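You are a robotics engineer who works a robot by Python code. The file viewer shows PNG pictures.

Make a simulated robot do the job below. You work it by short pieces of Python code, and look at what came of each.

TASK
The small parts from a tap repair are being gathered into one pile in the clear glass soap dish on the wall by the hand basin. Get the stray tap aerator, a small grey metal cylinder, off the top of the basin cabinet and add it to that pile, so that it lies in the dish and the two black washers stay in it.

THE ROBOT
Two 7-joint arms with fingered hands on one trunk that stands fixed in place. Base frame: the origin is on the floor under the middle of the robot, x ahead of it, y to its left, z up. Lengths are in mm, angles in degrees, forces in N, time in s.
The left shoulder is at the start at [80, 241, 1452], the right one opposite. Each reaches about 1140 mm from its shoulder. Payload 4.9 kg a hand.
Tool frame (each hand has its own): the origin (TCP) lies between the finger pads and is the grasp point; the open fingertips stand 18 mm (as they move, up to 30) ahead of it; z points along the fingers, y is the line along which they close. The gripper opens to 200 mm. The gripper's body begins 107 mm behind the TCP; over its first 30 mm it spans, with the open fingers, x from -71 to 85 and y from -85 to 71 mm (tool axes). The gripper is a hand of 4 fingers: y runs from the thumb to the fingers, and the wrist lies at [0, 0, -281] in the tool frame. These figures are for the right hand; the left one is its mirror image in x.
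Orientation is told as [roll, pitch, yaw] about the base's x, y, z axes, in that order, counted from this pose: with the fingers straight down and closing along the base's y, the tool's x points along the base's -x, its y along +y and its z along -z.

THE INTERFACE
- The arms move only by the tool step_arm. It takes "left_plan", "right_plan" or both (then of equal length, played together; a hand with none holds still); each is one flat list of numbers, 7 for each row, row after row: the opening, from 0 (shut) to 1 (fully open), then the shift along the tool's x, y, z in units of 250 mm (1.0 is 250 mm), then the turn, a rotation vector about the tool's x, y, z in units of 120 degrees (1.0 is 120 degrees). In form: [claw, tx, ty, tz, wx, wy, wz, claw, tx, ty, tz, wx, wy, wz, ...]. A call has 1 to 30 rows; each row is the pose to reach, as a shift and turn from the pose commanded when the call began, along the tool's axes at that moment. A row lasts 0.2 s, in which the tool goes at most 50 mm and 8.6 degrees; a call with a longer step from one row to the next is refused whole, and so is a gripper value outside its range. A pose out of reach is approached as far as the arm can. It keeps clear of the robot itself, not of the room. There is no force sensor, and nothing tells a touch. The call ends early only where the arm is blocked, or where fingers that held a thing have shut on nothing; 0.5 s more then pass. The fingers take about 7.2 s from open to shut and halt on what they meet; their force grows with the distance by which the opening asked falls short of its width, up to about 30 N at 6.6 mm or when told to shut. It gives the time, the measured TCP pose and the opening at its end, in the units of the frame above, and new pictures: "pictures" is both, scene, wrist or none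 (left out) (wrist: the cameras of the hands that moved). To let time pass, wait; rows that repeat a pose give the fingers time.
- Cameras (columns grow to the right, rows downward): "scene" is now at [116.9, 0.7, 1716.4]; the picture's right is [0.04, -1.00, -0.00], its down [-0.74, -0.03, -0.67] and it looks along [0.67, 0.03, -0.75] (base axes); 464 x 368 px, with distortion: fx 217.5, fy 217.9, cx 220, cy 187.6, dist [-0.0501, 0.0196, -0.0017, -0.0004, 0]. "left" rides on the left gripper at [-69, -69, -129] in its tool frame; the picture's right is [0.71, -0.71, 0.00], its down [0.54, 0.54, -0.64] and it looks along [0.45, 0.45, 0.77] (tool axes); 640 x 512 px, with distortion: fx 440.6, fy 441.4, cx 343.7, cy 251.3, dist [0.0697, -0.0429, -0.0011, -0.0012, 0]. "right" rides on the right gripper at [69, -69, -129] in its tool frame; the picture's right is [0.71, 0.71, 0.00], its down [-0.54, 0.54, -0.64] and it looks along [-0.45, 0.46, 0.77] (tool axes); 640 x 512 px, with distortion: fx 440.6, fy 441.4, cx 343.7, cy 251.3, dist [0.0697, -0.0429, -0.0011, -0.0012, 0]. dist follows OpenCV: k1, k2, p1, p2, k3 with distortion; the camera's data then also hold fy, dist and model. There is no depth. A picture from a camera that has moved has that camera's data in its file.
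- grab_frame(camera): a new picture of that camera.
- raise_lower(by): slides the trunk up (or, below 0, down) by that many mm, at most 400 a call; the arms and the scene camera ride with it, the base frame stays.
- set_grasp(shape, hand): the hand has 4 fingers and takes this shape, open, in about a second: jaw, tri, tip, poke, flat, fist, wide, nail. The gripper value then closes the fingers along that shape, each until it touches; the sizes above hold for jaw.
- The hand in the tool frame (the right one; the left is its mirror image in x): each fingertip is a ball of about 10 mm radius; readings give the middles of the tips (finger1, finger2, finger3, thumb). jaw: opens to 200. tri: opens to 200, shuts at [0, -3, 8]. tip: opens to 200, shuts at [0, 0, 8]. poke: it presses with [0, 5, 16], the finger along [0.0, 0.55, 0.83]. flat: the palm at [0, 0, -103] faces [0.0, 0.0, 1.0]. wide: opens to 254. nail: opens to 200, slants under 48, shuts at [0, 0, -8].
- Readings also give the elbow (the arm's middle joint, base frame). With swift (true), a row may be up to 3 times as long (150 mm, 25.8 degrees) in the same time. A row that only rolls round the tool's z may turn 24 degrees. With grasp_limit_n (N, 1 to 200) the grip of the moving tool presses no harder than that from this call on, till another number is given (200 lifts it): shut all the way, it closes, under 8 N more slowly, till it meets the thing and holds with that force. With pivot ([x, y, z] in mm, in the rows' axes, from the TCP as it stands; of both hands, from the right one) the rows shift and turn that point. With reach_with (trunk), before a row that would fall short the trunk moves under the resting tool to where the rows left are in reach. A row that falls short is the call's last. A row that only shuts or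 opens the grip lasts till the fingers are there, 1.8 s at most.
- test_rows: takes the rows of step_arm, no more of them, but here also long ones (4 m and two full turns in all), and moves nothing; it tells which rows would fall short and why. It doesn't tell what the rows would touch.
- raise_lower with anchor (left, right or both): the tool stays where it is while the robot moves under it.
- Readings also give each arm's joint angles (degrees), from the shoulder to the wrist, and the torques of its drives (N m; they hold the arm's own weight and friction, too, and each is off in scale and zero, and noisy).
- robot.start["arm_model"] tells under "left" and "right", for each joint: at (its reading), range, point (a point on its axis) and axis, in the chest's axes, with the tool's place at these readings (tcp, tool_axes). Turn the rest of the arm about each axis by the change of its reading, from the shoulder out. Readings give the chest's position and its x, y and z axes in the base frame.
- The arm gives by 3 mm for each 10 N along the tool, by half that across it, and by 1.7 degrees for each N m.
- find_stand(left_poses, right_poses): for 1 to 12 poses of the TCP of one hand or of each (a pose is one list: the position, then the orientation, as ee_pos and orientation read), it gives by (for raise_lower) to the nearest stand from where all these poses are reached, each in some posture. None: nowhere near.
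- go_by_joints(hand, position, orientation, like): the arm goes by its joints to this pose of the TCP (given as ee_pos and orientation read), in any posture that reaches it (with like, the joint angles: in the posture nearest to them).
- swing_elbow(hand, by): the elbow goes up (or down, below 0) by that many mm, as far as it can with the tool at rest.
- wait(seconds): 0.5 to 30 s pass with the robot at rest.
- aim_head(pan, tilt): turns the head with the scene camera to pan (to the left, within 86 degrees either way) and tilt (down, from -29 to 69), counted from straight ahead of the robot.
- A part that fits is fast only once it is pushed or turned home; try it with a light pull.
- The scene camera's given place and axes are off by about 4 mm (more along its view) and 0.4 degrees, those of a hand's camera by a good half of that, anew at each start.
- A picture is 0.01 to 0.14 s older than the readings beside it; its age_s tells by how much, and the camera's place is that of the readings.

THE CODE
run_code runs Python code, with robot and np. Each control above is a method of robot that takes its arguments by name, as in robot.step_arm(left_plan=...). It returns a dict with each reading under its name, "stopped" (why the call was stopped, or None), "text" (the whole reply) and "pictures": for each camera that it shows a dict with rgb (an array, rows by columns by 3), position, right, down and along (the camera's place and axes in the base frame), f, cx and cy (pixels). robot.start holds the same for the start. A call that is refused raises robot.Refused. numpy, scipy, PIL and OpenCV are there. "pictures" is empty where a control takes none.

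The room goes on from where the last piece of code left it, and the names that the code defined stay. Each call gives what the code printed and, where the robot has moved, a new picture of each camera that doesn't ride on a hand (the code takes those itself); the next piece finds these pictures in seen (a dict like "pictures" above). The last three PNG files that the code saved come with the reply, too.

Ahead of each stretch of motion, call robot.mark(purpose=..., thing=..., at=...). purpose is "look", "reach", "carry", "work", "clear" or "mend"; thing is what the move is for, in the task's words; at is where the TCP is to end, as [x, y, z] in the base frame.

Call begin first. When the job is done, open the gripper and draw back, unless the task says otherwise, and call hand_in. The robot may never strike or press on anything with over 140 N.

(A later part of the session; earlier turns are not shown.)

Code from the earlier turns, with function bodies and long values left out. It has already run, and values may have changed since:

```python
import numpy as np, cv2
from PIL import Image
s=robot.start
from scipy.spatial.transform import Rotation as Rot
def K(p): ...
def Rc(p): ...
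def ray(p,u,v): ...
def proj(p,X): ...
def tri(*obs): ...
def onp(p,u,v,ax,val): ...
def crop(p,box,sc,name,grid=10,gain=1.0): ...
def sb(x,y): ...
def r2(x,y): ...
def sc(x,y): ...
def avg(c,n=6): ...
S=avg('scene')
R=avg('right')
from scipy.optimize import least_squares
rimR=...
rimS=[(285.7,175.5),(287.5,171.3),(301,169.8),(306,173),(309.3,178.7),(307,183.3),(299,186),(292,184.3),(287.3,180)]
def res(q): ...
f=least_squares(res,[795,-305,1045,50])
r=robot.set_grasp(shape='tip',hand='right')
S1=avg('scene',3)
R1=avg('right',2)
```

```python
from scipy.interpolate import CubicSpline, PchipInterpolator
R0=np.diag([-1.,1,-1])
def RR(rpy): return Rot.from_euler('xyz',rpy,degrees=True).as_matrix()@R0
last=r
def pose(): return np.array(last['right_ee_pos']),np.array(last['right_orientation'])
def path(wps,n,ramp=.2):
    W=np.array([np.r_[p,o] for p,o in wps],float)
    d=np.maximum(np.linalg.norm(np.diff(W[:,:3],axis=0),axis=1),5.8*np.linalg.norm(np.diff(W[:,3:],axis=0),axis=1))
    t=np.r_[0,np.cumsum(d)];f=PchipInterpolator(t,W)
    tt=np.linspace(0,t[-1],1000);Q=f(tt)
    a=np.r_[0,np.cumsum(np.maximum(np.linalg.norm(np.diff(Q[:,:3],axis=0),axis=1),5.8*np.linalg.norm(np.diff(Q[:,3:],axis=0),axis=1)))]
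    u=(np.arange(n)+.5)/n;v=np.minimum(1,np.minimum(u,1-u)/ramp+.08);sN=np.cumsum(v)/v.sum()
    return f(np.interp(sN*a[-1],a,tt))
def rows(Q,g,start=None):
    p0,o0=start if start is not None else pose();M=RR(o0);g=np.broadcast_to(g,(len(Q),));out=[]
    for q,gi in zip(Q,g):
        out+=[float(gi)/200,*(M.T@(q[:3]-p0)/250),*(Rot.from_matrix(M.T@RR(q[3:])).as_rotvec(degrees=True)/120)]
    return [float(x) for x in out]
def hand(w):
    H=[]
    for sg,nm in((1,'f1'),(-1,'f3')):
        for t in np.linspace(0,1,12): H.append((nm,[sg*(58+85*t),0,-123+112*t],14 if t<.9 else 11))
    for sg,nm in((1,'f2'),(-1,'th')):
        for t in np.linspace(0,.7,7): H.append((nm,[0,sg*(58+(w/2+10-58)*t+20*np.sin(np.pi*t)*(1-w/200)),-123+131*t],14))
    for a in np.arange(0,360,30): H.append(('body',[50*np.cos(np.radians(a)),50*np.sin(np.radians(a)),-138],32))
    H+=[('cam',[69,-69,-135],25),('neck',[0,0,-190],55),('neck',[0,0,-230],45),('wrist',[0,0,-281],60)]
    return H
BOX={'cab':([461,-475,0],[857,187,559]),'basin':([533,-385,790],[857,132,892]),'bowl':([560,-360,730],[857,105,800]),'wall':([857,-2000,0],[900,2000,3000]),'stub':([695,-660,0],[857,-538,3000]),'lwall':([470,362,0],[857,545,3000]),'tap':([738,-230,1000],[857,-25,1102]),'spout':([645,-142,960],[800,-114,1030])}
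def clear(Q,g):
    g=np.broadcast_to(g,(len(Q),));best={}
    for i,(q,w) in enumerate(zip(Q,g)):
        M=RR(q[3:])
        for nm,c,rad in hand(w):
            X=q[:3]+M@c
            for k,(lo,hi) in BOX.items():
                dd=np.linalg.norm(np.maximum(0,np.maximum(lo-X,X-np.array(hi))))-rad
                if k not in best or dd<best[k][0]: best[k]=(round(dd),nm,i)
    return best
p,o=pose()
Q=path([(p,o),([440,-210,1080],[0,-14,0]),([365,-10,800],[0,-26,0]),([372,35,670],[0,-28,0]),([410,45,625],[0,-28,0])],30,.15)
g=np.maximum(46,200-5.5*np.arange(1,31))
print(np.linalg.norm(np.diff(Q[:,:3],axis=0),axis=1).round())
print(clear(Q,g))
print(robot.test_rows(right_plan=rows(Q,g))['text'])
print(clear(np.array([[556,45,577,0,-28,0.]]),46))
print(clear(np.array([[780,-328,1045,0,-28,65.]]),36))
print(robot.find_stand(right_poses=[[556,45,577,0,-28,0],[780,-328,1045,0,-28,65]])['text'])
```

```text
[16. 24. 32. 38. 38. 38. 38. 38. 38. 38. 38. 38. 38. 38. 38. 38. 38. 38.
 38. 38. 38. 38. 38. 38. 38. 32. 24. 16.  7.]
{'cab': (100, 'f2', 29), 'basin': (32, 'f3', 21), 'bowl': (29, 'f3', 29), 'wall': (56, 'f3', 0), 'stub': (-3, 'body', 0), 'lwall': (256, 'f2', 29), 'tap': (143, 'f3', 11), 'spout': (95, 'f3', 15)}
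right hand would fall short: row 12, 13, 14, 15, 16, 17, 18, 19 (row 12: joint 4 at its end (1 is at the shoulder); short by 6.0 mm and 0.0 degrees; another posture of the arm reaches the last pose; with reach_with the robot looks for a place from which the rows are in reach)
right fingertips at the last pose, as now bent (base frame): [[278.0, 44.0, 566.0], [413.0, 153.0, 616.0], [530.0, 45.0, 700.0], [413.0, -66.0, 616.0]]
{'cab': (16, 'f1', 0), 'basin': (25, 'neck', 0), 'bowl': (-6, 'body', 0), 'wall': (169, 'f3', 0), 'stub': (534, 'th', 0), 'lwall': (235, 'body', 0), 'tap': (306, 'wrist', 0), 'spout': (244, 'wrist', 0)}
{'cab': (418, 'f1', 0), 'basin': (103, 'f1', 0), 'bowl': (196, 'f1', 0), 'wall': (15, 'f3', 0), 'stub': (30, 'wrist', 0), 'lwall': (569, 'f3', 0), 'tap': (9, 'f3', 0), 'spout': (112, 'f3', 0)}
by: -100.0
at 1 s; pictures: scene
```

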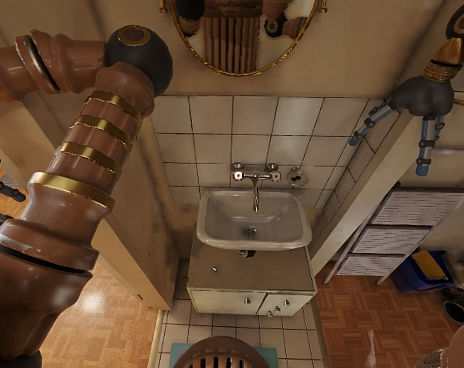

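```python
for ps in ([[556,45,577,0,-28,0]],[[780,-328,1045,0,-28,65]],[[556,45,577,0,-33,0]]):
    print(ps,robot.find_stand(right_poses=ps)['text'])
AM=s['arm_model']['right']
def fk(q):
    T=np.eye(4);pts=[]
    for i in range(7):
        a=np.array(AM['axis'][i]);c=np.array(AM['point'][i]);pts.append((T@np.r_[c,1])[:3])
        Rm=Rot.from_rotvec(a/np.linalg.norm(a)*np.radians(q[i]-AM['at'][i])).as_matrix()
        A=np.eye(4);A[:3,:3]=Rm;A[:3,3]=c-Rm@c;T=T@A
    return (T@np.r_[AM['tcp'],1])[:3],T[:3,:3]@np.array(AM['tool_axes']).T,np.array(pts)
for j4 in (2,20,40,90,130,147):
    q=list(AM['at']);q[3]=j4;_,_,pts=fk(q);print(j4,np.linalg.norm(pts[5]-pts[1]).round())
def wd(Q,dz=0): return np.array([np.linalg.norm(q[:3]+RR(q[3:])@[0,0,-281]-[80,-241,1452+dz]) for q in Q]).round()
Q=path([(p,o),([560,-250,1180],[0,-8,0]),([420,-60,950],[0,-17,0]),([368,10,800],[0,-24,0]),([372,38,670],[0,-28,0]),([410,45,625],[0,-28,0])],28,.15)
Q2=np.vstack([Q,[535,45,600,0,-28,0],[556,45,577,0,-28,0]])
print(wd(Q2));print(clear(Q,g[:28]))
print(robot.test_rows(right_plan=rows(Q2,g))['text'])
```

```text
[[556, 45, 577, 0, -28, 0]] by: -100.0
[[780, -328, 1045, 0, -28, 65]] by: 0.0
[[556, 45, 577, 0, -33, 0]] by: -100.0
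2 861.0
20 861.0
40 837.0
90 667.0
130 440.0
147 325.0
[638. 624. 603. 576. 546. 518. 491. 466. 443. 422. 404. 389. 379. 373.
 372. 378. 389. 406. 426. 451. 482. 519. 557. 595. 630. 654. 669. 675.
 742. 770.]
{'cab': (100, 'f2', 27), 'basin': (26, 'f3', 20), 'bowl': (29, 'f3', 27), 'wall': (53, 'f3', 0), 'stub': (-3, 'body', 0), 'lwall': (256, 'f2', 27), 'tap': (84, 'f3', 10), 'spout': (53, 'f3', 14)}
every row is in reach
right fingertips at the last pose, as now bent (base frame): [[424.0, 44.0, 518.0], [559.0, 153.0, 568.0], [676.0, 45.0, 652.0], [559.0, -66.0, 568.0]]
at 1 s; pictures: scene
```

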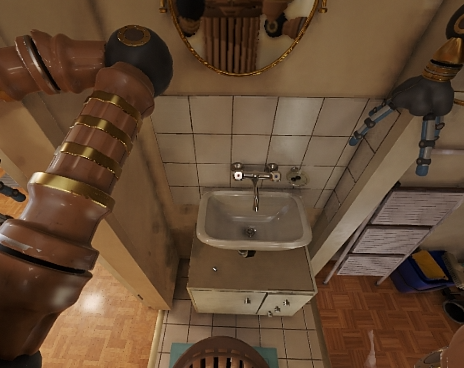

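```python
Q=path([(p,o),([555,-250,1180],[0,-8,0]),([410,-60,950],[0,-17,0]),([360,10,800],[0,-24,0]),([368,38,670],[0,-28,0]),([415,45,620],[0,-28,0])],29,.15)
g=np.maximum(46,200-5.5*np.arange(1,30))
print(clear(Q,g));t=robot.test_rows(right_plan=rows(Q,g))['text'];print(t)
def show(r):
    for k in('stopped','clock','right_ee_pos','right_orientation','right_gripper_width','right_fingertips','right_joint angles','right_joint torques','right_elbow','chest position'): print(k,r[k])
if t.startswith('every'):
    robot.mark(purpose='reach',thing='tap aerator',at=[557,45,578])
    last=robot.step_arm(right_plan=rows(Q,g));show(last)
    R2=avg('right',4);S2=avg('scene',3)
    crop(R2,(0,0,640,512),2,'a.png',grid=40,gain=1.3)
```

```text
{'cab': (93, 'f2', 28), 'basin': (31, 'f3', 20), 'bowl': (30, 'f3', 28), 'wall': (53, 'f3', 0), 'stub': (-3, 'body', 0), 'lwall': (255, 'f2', 28), 'tap': (90, 'f3', 10), 'spout': (60, 'f3', 14)}
every row is in reach
right fingertips at the last pose, as now bent (base frame): [[283.0, 44.0, 561.0], [418.0, 153.0, 611.0], [535.0, 45.0, 695.0], [418.0, -66.0, 611.0]]
stopped None
clock 7.2
right_ee_pos [414.8, 46.3, 617.5]
right_orientation [0.0, -28.1, 0.3]
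right_gripper_width 47.0
right_fingertips [[140.7, 0.2, -9.1], [-0.8, 28.4, 5.9], [-141.2, 0.0, -8.6], [-0.1, -30.3, 7.1]]
right_joint angles [16.8, 41.4, -132.9, 87.0, 5.0, -71.5, 27.8]
right_joint torques [1.19, 17.47, 7.95, 6.07, -0.75, -0.26, 0.16]
right_elbow [352.5, -290.7, 1096.6]
chest position [5.8, 1.5, 1451.5]
at 7 s; pictures: scene, a.png
```

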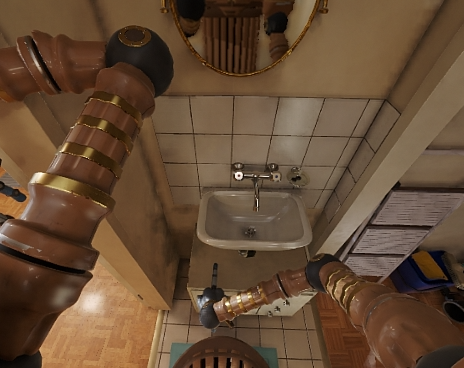

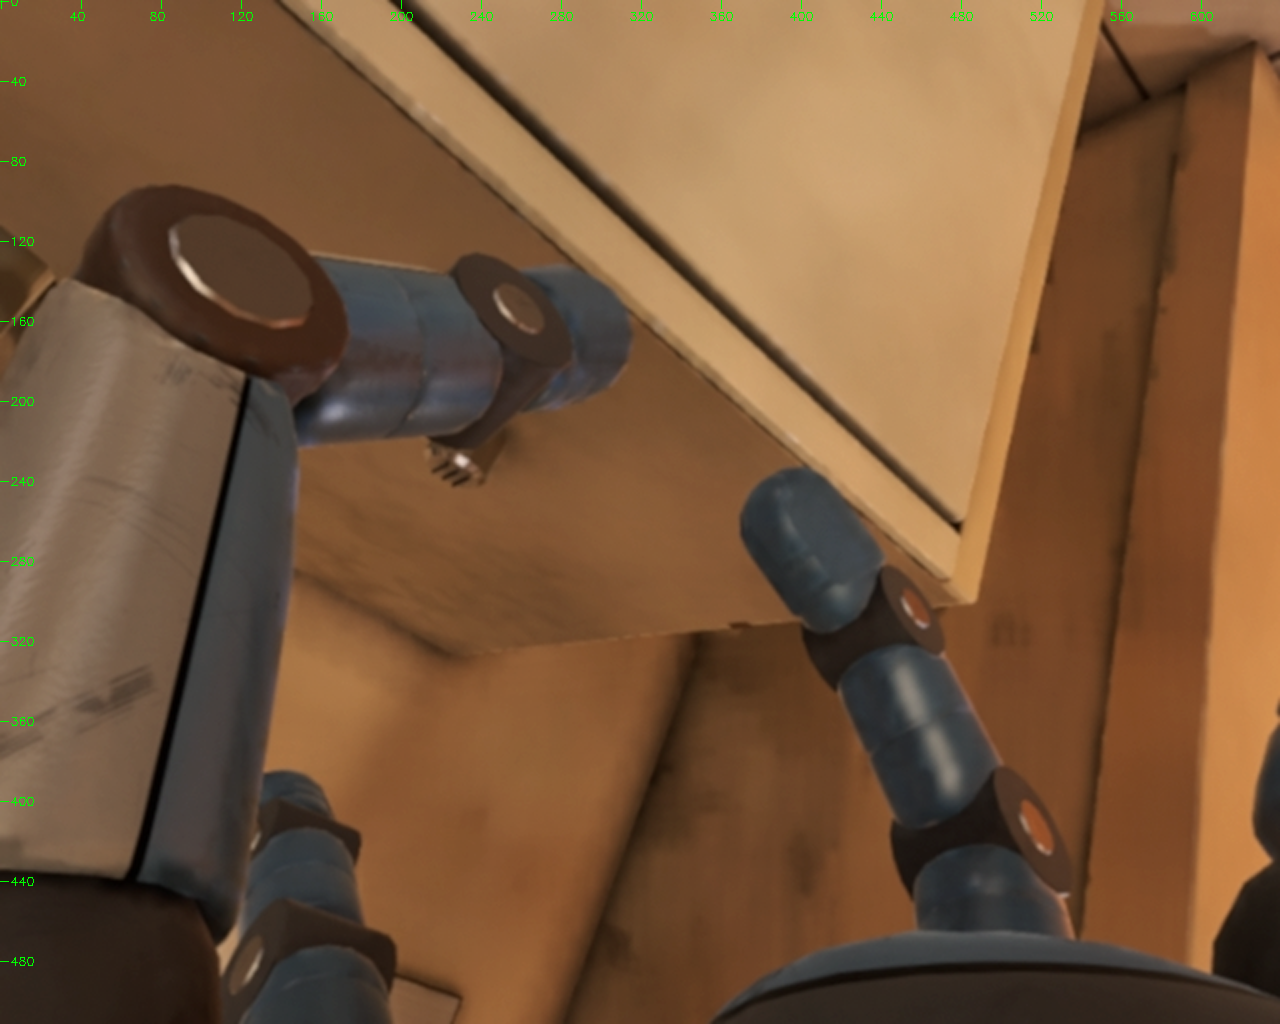

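```python
crop(R2,(195,195,275,260),14,'a.png',gain=1.6)
print({k:v for k,v in R2.items() if k!='rgb'})
print('corner',tri((S,*sb(120,1035)),(R,*r2(1243,270)),(R2,*r2(975,602))))
for uv in[(275,0),(640,320),(790,440)]: print(onp(R2,*r2(*uv),2,559),onp(R2,*r2(*uv),0,462))
print('back corner',onp(R2,*r2(450,657),0,857))
print(proj(R2,[[560,45,559],[560,45,575]]))
print(tri((S,215,269),(R2,232,226)))
rr=robot.grab_frame(camera='right');print(rr.keys());print(rr['text'])
```

```text
{'position': array([291.3, -23.6, 698.4]), 'right': array([-0.6267,  0.7042, -0.3337]), 'down': array([0.1723, 0.5429, 0.822 ]), 'along': array([ 0.7599,  0.4577, -0.4616]), 'f': 440.6, 'cx': 343.7, 'cy': 251.3, 'fy': 441.4, 'dist': array([ 0.0697, -0.0429, -0.0011, -0.0012,  0.    ]), 'model': 'radial', 'age_s': 0.13}
corner (array([461. , 188.7, 559.4]), [2.7, 2.6, 4.7])
[464.4 -53.5 559. ] [462.  -53.1 560.9]
[463.6  46.3 559. ] [462.   45.6 560.3]
[459.7 101.2 559. ] [462.  102.9 557.1]
back corner [857.  190.8 562.7]
[[234.96645005 205.33015447]
 [224.095879   224.11195345]]
(array([556.6,  47.4, 574.8]), [1.7, 1.7])
dict_keys(['stopped', 'text', 'taken', 'pictures'])
taken
at 7 s; pictures: a.png
```

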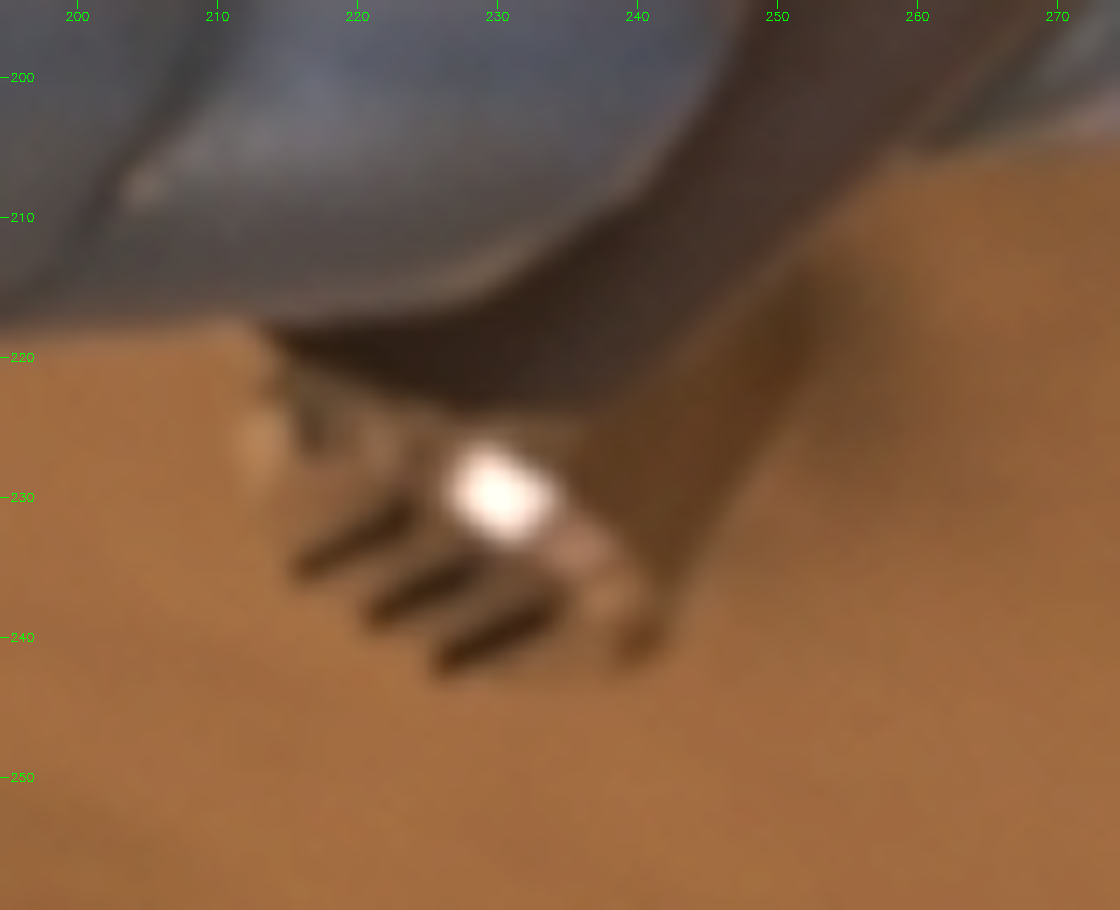

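```python
print(tri((S,215,267.7),(R2,225.3,236.6)))
p,o=pose();M=RR(o)
camT=M.T@(R2['position']-p);camR=M.T@Rc(R2);print(camT)
def vcam(q):
    M=RR(q[3:]);d=dict(R2);d['position']=np.array(q[:3])+M@camT;C=M@camR;d['right'],d['down'],d['along']=C.T;return d
for q in([500,46,600],[515,46,590],[525,46,585],[530,46,590],[554,46,579]):
    print(q,proj(vcam(q+[0,-28,0]),[[558,47,559],[558,47,582]]).round().tolist())
```

```text
(array([560.7,  47.8, 582. ]), [2.0, 2.0])
[  71.15916643  -69.25240029 -129.70562087]
[500, 46, 600] [[299.0, 192.0], [281.0, 228.0]]
[515, 46, 590] [[308.0, 200.0], [289.0, 239.0]]
[525, 46, 585] [[316.0, 202.0], [297.0, 243.0]]
[530, 46, 590] [[327.0, 191.0], [308.0, 232.0]]
[554, 46, 579] [[353.0, 195.0], [333.0, 242.0]]
at 7 s; pictures: none, as the robot has not moved
```

```python
p,o=pose()
Q=path([(p,o),([531,47,589],[0,-28,0])],7,.4)
print(clear(Q,46))
last=robot.step_arm(right_plan=rows(Q,46));show(last)
R3=avg('right',4)
crop(R3,(0,0,640,512),2,'a.png',grid=40,gain=1.3)
crop(R3,(250,120,450,320),6,'b.png',gain=1.6)
```

```text
{'cab': (42, 'f1', 6), 'basin': (28, 'body', 6), 'bowl': (6, 'f3', 6), 'wall': (194, 'f3', 6), 'stub': (544, 'th', 6), 'lwall': (233, 'body', 5), 'tap': (323, 'wrist', 6), 'spout': (259, 'wrist', 6)}
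stopped None
clock 9.6
right_ee_pos [529.7, 43.7, 589.5]
right_orientation [-0.2, -28.2, -0.2]
right_gripper_width 46.5
right_fingertips [[145.6, -0.4, -12.7], [-0.3, 33.5, 7.6], [-146.2, 0.2, -13.5], [0.2, -32.7, 7.0]]
right_joint angles [12.1, 43.4, -125.0, 71.8, 11.2, -58.7, 20.5]
right_joint torques [1.09, 21.92, 8.07, 5.13, -0.78, -0.23, 0.13]
right_elbow [372.8, -271.7, 1110.4]
chest position [5.8, -0.1, 1451.7]
at 10 s; pictures: scene, a.png, b.png
```

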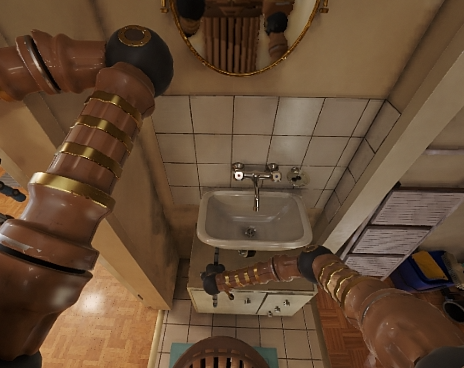

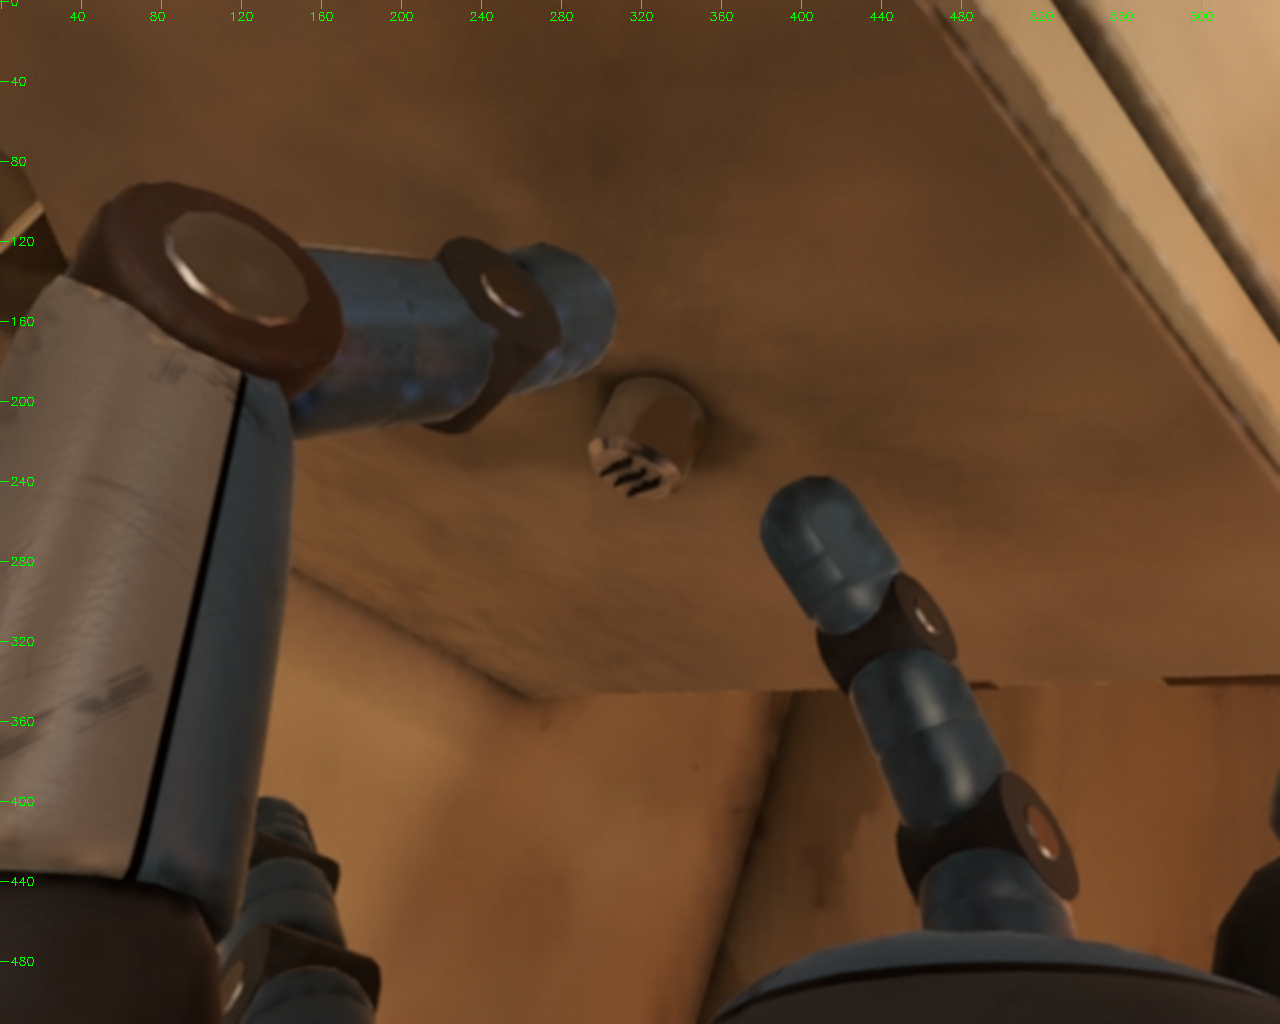

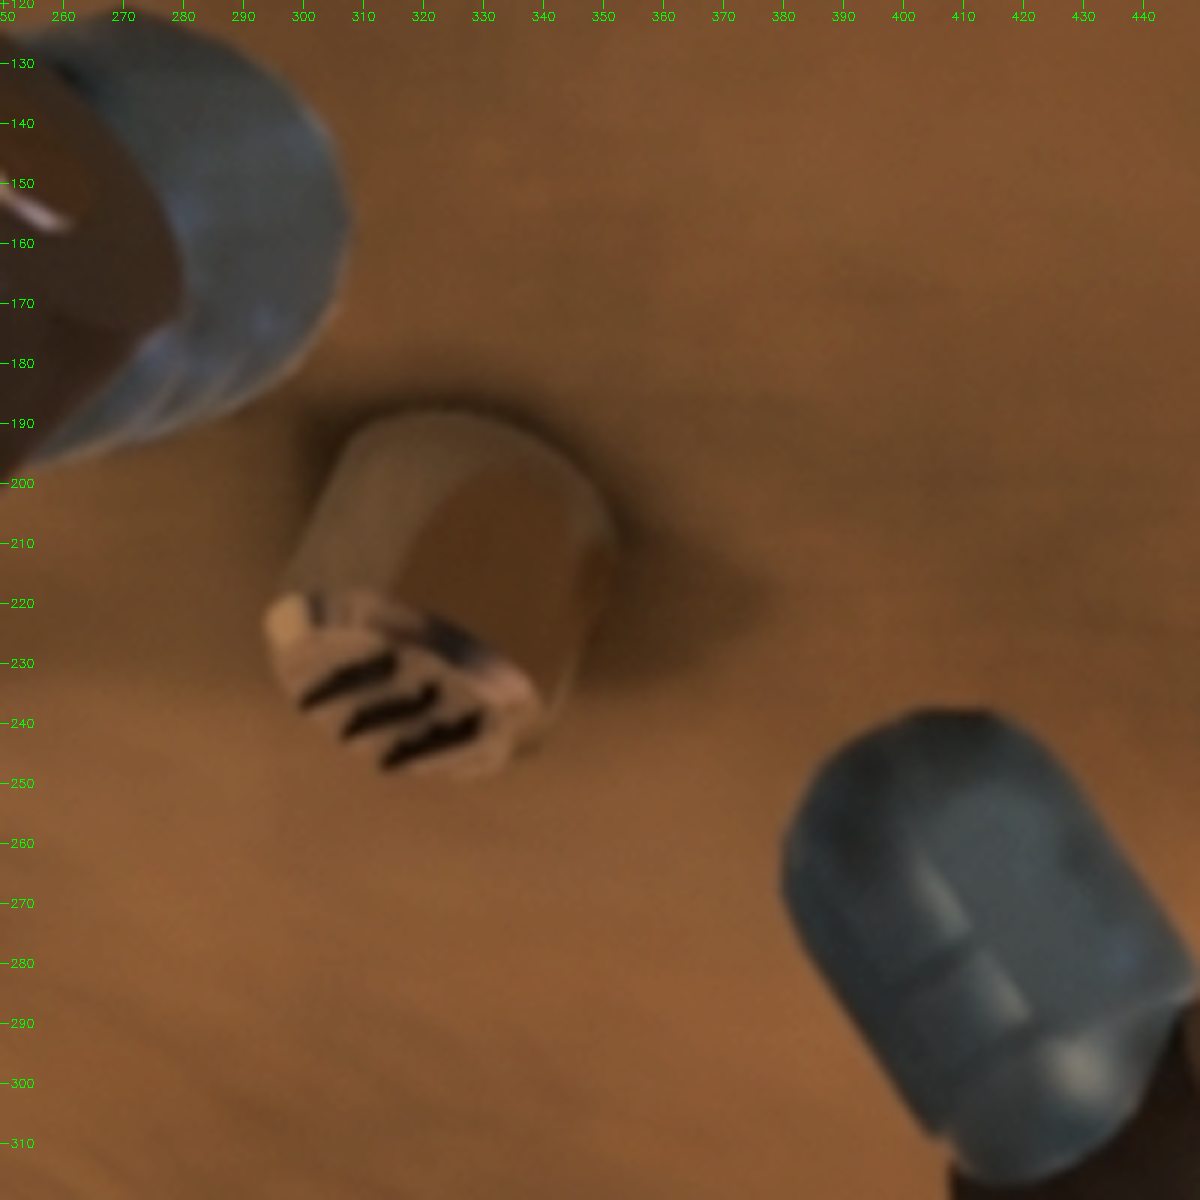

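```python
print({k:v for k,v in R3.items() if k!='rgb'})
print('top R2R3',tri((R2,225.3,236.6),(R3,314.8,238.3)))
print('top S R3',tri((S,215,267.7),(R3,314.8,238.3)))
print('top all',tri((S,215,267.7),(R2,225.3,236.6),(R3,314.8,238.3)))
for uv in[(935,0),(1100,225),(1279,465)]: print(onp(R3,*r2(*uv),2,559),onp(R3,*r2(*uv),2,562))
print('back corner',tri((R2,*r2(450,657)),(R3,*r2(530,698))))
p,o=pose();M=RR(o)
print('camT',M.T@(R3['position']-p))
tips=[p+M@np.array(t) for t in last['right_fingertips']]
print(np.round(tips,1),proj(R3,tips))
def overlay(P,box,sc,name,curves,gain=1.6):
    crop(P,box,sc,name,gain=gain);a=np.array(Image.open(name))
    for C,col in curves:
        uv=(proj(P,C)-box[:2]+.5)*sc
        cv2.polylines(a,[uv.round().astype(np.int32)],True,col,1)
    Image.fromarray(a).save(name)
an=np.linspace(0,2*np.pi,60)
def circ(c,rad): return np.array(c)+rad*np.c_[np.cos(an),np.sin(an),0*an]
def ball(P,c,rad):
    d=c-P['position'];d/=np.linalg.norm(d);a=np.cross(d,[0,0,1]);a/=np.linalg.norm(a);b=np.cross(d,a)
    return c+rad*(np.outer(np.cos(an),a)+np.outer(np.sin(an),b))
T=tri((S,215,267.7),(R2,225.3,236.6),(R3,314.8,238.3))[0]
overlay(R3,(230,110,450,320),5,'a.png',[(ball(R3,tips[1],10),(0,255,0)),(ball(R3,tips[3],10),(0,255,0)),(circ(T,11),(255,0,0)),(circ(T-[0,0,20],11),(255,255,0))])
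```

```text
{'position': array([407. , -24.2, 670.9]), 'right': array([-0.6192,  0.7112, -0.3329]), 'down': array([0.1801, 0.5413, 0.8212]), 'along': array([ 0.7643,  0.4485, -0.4634]), 'f': 440.6, 'cx': 343.7, 'cy': 251.3, 'fy': 441.4, 'dist': array([ 0.0697, -0.0429, -0.0011, -0.0012,  0.    ]), 'model': 'radial', 'age_s': 0.134}
top R2R3 (array([560.1,  49.7, 581.8]), [0.1, 0.1])
top S R3 (array([560. ,  47.5, 582.7]), [2.0, 2.0])
top all (array([560.1,  48.3, 582.2]), [2.7, 1.4, 1.3])
[461.5  13.6 559. ] [460.1  12.6 562. ]
[461.4  54.  559. ] [460.   51.9 562. ]
[461.6 115.3 559. ] [460.1 111.6 562. ]
back corner (array([838.8, 184. , 566.2]), [0.9, 0.9])
camT [  69.46076017  -68.77988837 -129.36842641]
[[395.4  43.8 531.9]
 [533.7  77.2 582.8]
 [652.2  43.5 670.5]
 [532.7  11.  583.3]] [[ 831.92708097 -132.23216132]
 [ 398.91145131  264.28467979]
 [ 130.087891    417.39723117]
 [ 274.94451763  163.25554914]]
at 10 s; pictures: a.png
```

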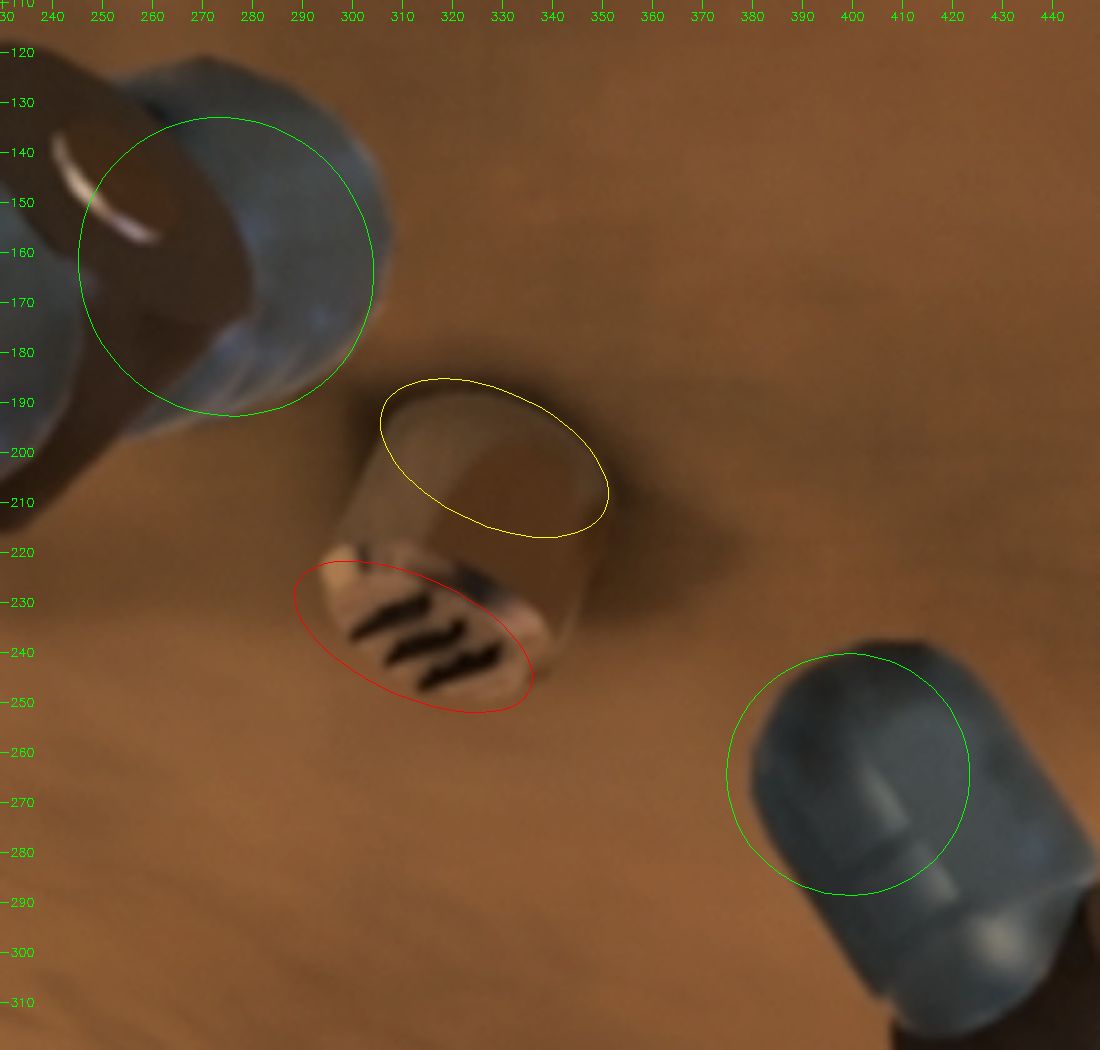

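```python
p,o=pose()
Q=path([(p,o),([557.5,48.8,582.6],[0,-28,0])],4,.45)
last=robot.step_arm(right_plan=rows(Q,[46,43,40,40]));show(last)
R4=avg('right',4)
p,o=pose();M=RR(o);tips=[p+M@np.array(t) for t in last['right_fingertips']];print(np.round(tips,1))
T=np.array([560.1,49.7,581.8])
overlay(R4,(230,110,450,320),5,'a.png',[(ball(R4,tips[1],10),(0,255,0)),(ball(R4,tips[3],10),(0,255,0)),(circ(T,9),(255,0,0)),(circ(T-[0,0,20],11),(255,255,0))])
```

```text
stopped None
clock 10.9
right_ee_pos [556.6, 49.4, 582.3]
right_orientation [-0.1, -27.8, 0.1]
right_gripper_width 40.3
right_fingertips [[145.6, 0.6, -13.0], [-0.4, 28.3, 7.4], [-144.4, 0.6, -10.0], [0.4, -28.9, 8.0]]
right_joint angles [9.3, 43.4, -122.1, 66.5, 13.2, -54.9, 17.9]
right_joint torques [1.27, 23.02, 7.57, 3.61, -0.63, -0.21, 0.1]
right_elbow [373.9, -251.5, 1109.6]
chest position [5.8, -0.1, 1451.7]
[[421.7  49.8 525.9]
 [560.4  77.7 575.9]
 [679.7  50.2 658.5]
 [560.   20.5 575.1]]
at 11 s; pictures: scene, a.png
```

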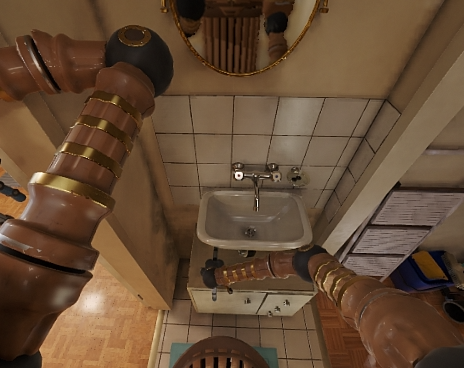

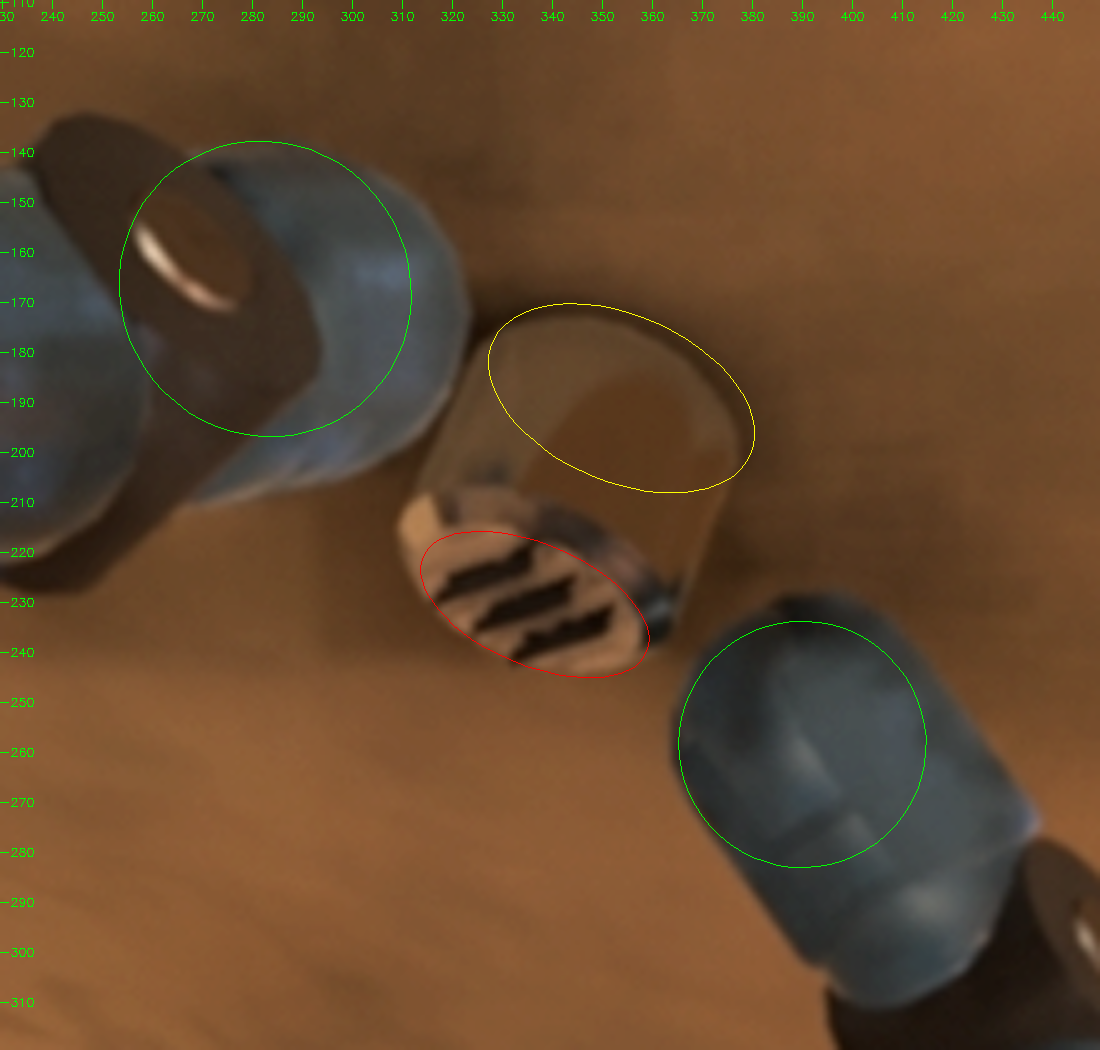

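```python
last=robot.step_arm(right_plan=[0,0,0,0,0,0,0],grasp_limit_n=9);show(last)
R5=avg('right',4)
p,o=pose();M=RR(o);tips=[p+M@np.array(t) for t in last['right_fingertips']];print(np.round(tips,1))
overlay(R5,(230,110,450,320),5,'a.png',[(ball(R5,tips[1],10),(0,255,0)),(ball(R5,tips[3],10),(0,255,0)),(circ(T,9),(255,0,0)),(circ(T-[0,0,20],11),(255,255,0))])
```

```text
stopped None
clock 12.8
right_ee_pos [558.8, 49.1, 581.0]
right_orientation [0.0, -27.8, 0.1]
right_gripper_width 18.7
right_fingertips [[131.2, -0.7, -2.3], [0.0, 18.0, 6.9], [-129.4, -0.2, 0.3], [0.1, -16.1, 7.7]]
right_joint angles [9.4, 43.4, -122.1, 66.4, 13.2, -54.8, 17.9]
right_joint torques [0.72, 23.26, 7.98, 3.71, -0.66, 0.03, 0.17]
right_elbow [373.8, -255.0, 1109.3]
chest position [5.8, -0.1, 1451.7]
[[441.7  48.2 521.8]
 [562.   67.1 574.9]
 [673.4  49.1 641.1]
 [562.3  33.  574.1]]
at 13 s; pictures: scene, a.png
```

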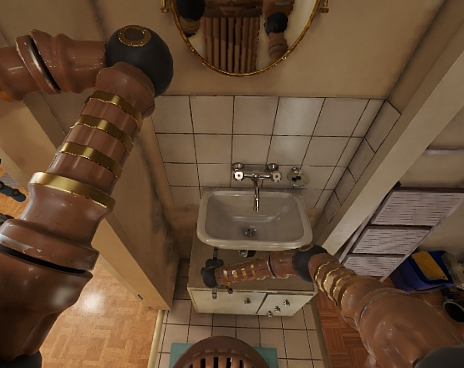

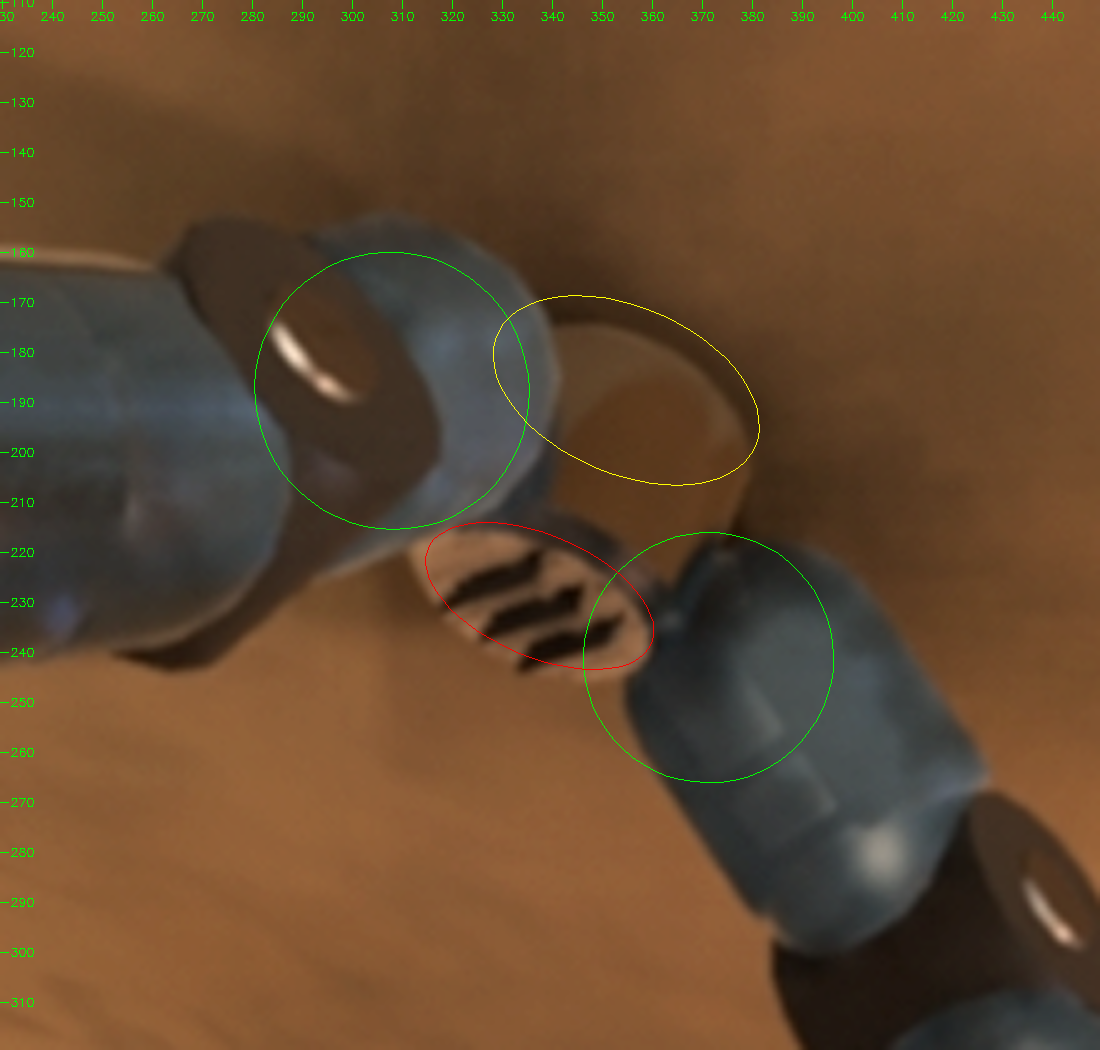

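```python
robot.mark(purpose='carry',thing='tap aerator',at=[780,-328,1046])
p,o=pose()
Q=np.array([np.r_[p+d,o] for d in([-1,0,5],[-5,0,13],[-14,0,21])])
last=robot.step_arm(right_plan=rows(Q,0));show(last)
R6=avg('right',3)
crop(R6,(230,110,450,320),5,'a.png',gain=1.6)
p,o=pose();M=RR(o)
for uv in[(108,142),(250,167),(478,418),(445,315)]:
    oo,d=ray(R3,*uv);M3=RR([-0.2,-28.2,-0.2]);oo=M3.T@(oo-[529.7,43.7,589.5]);d=M3.T@d;print((oo-d*oo[0]/d[0]).round())
Q=path([(p,o),([430,42,628],[0,-28,3]),([375,10,690],[0,-28,12]),([372,-55,800],[0,-28,25]),([450,-170,950],[0,-28,42]),([600,-290,1070],[0,-28,60]),([745,-335,1095],[0,-28,67])],30,.2)
print(np.linalg.norm(np.diff(Q[:,:3],axis=0),axis=1).round());print(wd(Q));print(clear(Q,20))
print(robot.test_rows(right_plan=rows(Q,0))['text'])
print(robot.test_rows(right_plan=rows(np.vstack([Q[1:],[780,-328,1045,0,-28,67]]),0))['text'])
```

```text
stopped None
clock 13.9
right_ee_pos [542.6, 50.2, 602.8]
right_orientation [0.0, -27.9, 0.1]
right_gripper_width 18.7
right_fingertips [[115.1, 0.0, 6.2], [0.0, 18.0, 6.9], [-117.1, 0.8, 4.7], [0.1, -16.1, 7.7]]
right_joint angles [11.8, 45.2, -124.2, 73.1, 13.0, -58.8, 19.2]
right_joint torques [0.46, 23.13, 8.91, 4.06, -0.63, -0.23, 0.09]
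right_elbow [382.2, -268.9, 1119.4]
chest position [5.7, -0.2, 1451.5]
[  0. -74. -36.]
[  0. -41.  -5.]
[  0.  67. -47.]
[ 0. 61. -3.]
[12. 18. 25. 31. 37. 37. 37. 37. 37. 37. 37. 37. 37. 37. 37. 37. 37. 37.
 37. 37. 37. 37. 37. 37. 31. 25. 18. 12.  6.]
[742. 737. 727. 713. 692. 665. 629. 590. 551. 514. 478. 444. 416. 395.
 381. 374. 372. 377. 388. 405. 428. 456. 489. 526. 564. 595. 621. 640.
 653. 659.]
{'cab': (39, 'f1', 0), 'basin': (13, 'body', 0), 'bowl': (-7, 'f3', 0), 'wall': (54, 'f3', 29), 'stub': (22, 'wrist', 29), 'lwall': (230, 'body', 0), 'tap': (54, 'f3', 25), 'spout': (74, 'f3', 19)}
right hand would fall short: row 26, 27, 28, 29, 30 (row 26: joint 1, 2 at its end (1 is at the shoulder); short by 30.0 mm and 1.0 degrees; another posture of the arm reaches the last pose; with reach_with the robot looks for a place from which the rows are in reach)
right fingertips at the last pose, as now bent (base frame): [[709.0, -427.0, 1036.0], [732.0, -326.0, 1089.0], [789.0, -239.0, 1145.0], [765.0, -339.0, 1088.0]]
right hand would fall short: row 25, 26, 27, 28, 29, 30 (row 25: joint 1, 2 at its end (1 is at the shoulder); short by 28.0 mm and 1.0 degrees; another posture of the arm reaches the last pose; with reach_with the robot looks for a place from which the rows are in reach)
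right fingertips at the last pose, as now bent (base frame): [[744.0, -420.0, 986.0], [767.0, -319.0, 1039.0], [824.0, -232.0, 1095.0], [799.0, -332.0, 1038.0]]
at 14 s; pictures: scene, a.png
```

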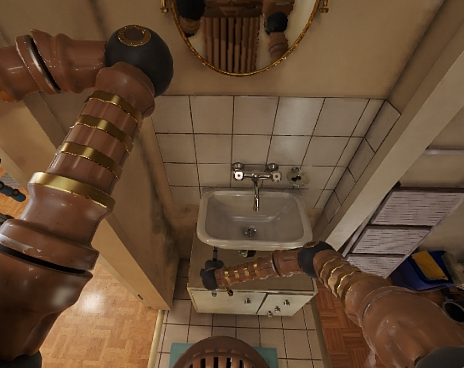

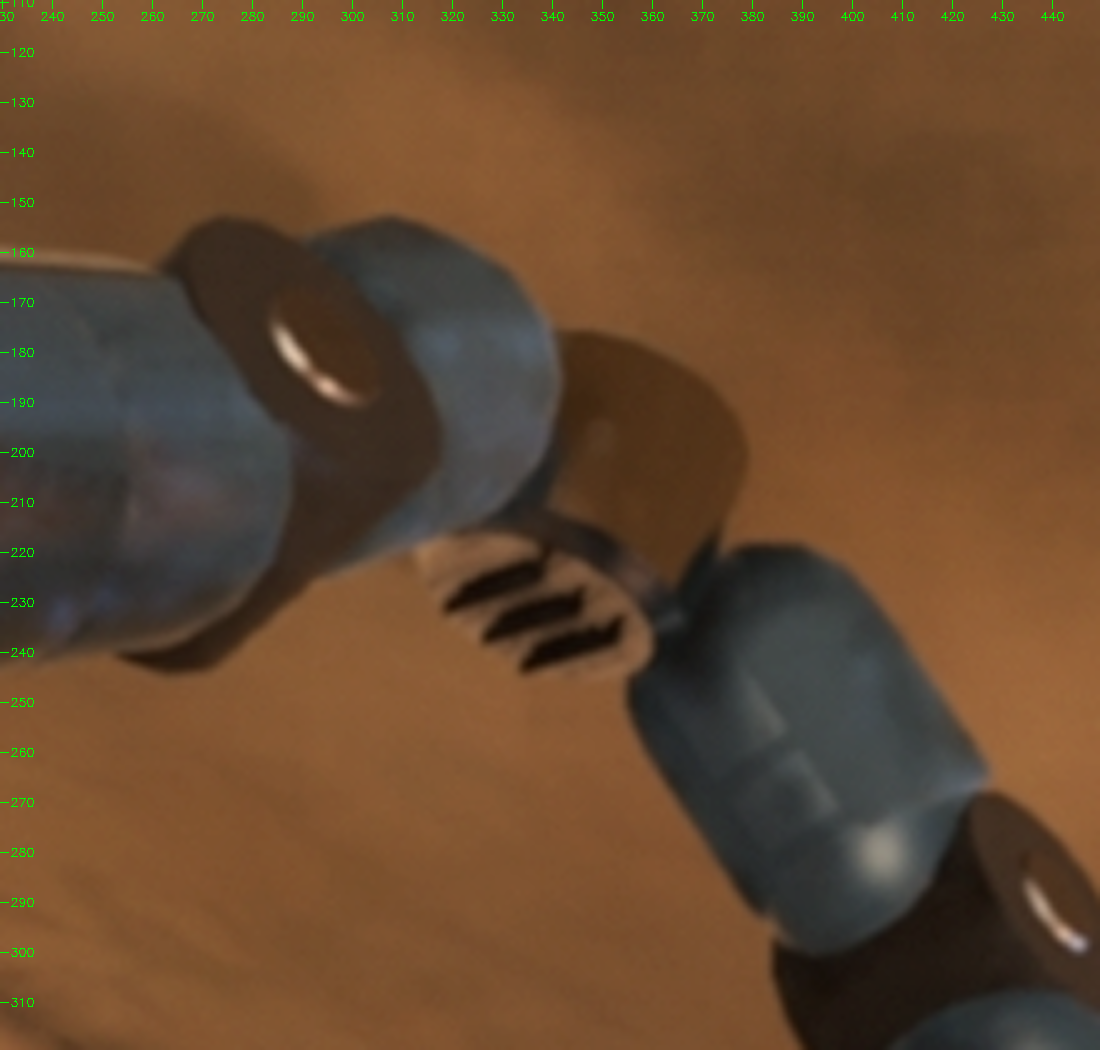

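```python
R7=avg('right',2)
Image.fromarray(np.vstack([np.hstack([R4['rgb'],R5['rgb']]),np.hstack([R6['rgb'],R7['rgb']])])).save('a.png')
CH=np.array(last['chest position']);CA=np.array(last['chest axes']).T
def fkb(q):
    t,Rm,pts=fk(q);return CH+CA@t,CA@Rm,CH+pts@CA.T
print(fkb(last['right_joint angles'])[0].round(),fkb(last['right_joint angles'])[2].round())
lo,hi=np.array(AM['range']).T
def ik(ps,q0,j3):
    def e(q):
        t,Rm,_=fkb(q);return np.r_[t-ps[:3],5*Rot.from_matrix(Rm.T@RR(ps[3:])).as_rotvec(degrees=True),q[2]-j3]
    f=least_squares(e,q0,bounds=(lo,hi));return f.x,f.cost
q=np.array(last['right_joint angles'])
for j3 in range(-145,-20,15):
    q,c=ik(np.array([780,-328,1045,0,-28,67.]),q,j3);print(q.round(),round(c,1),fkb(q)[2][3].round())
```

```text
[541.  50. 607.] [[  80. -239. 1563.]
 [  80. -239. 1452.]
 [ 173. -259. 1358.]
 [ 381. -268. 1121.]
 [ 410. -178. 1020.]
 [ 408.   49.  855.]
 [ 441.   50.  793.]]
[  42.  108. -141.   83.  164.  -34. -171.] 8.1 [ 419. -511. 1562.]
[  48.  103. -130.   83.  145.  -37. -158.] 0.0 [ 399. -546. 1526.]
[  54.   93. -115.   83.  122.  -46. -145.] 0.0 [ 372. -580. 1459.]
[  58.   81. -100.   83.  103.  -59. -138.] 0.0 [ 348. -591. 1377.]
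[  59.   69.  -85.   83.   88.  -72. -137.] 0.0 [ 333. -575. 1294.]
[  56.   58.  -70.   83.   76.  -84. -139.] 0.0 [ 329. -537. 1226.]
[  50.   49.  -55.   83.   65.  -94. -142.] 0.0 [ 332. -490. 1178.]
[  43.   43.  -40.   83.   55. -101. -147.] 0.0 [ 340. -444. 1149.]
[  34.   40.  -25.   83.   46. -107. -151.] 0.0 [ 349. -400. 1131.]
at 14 s; pictures: a.png
```

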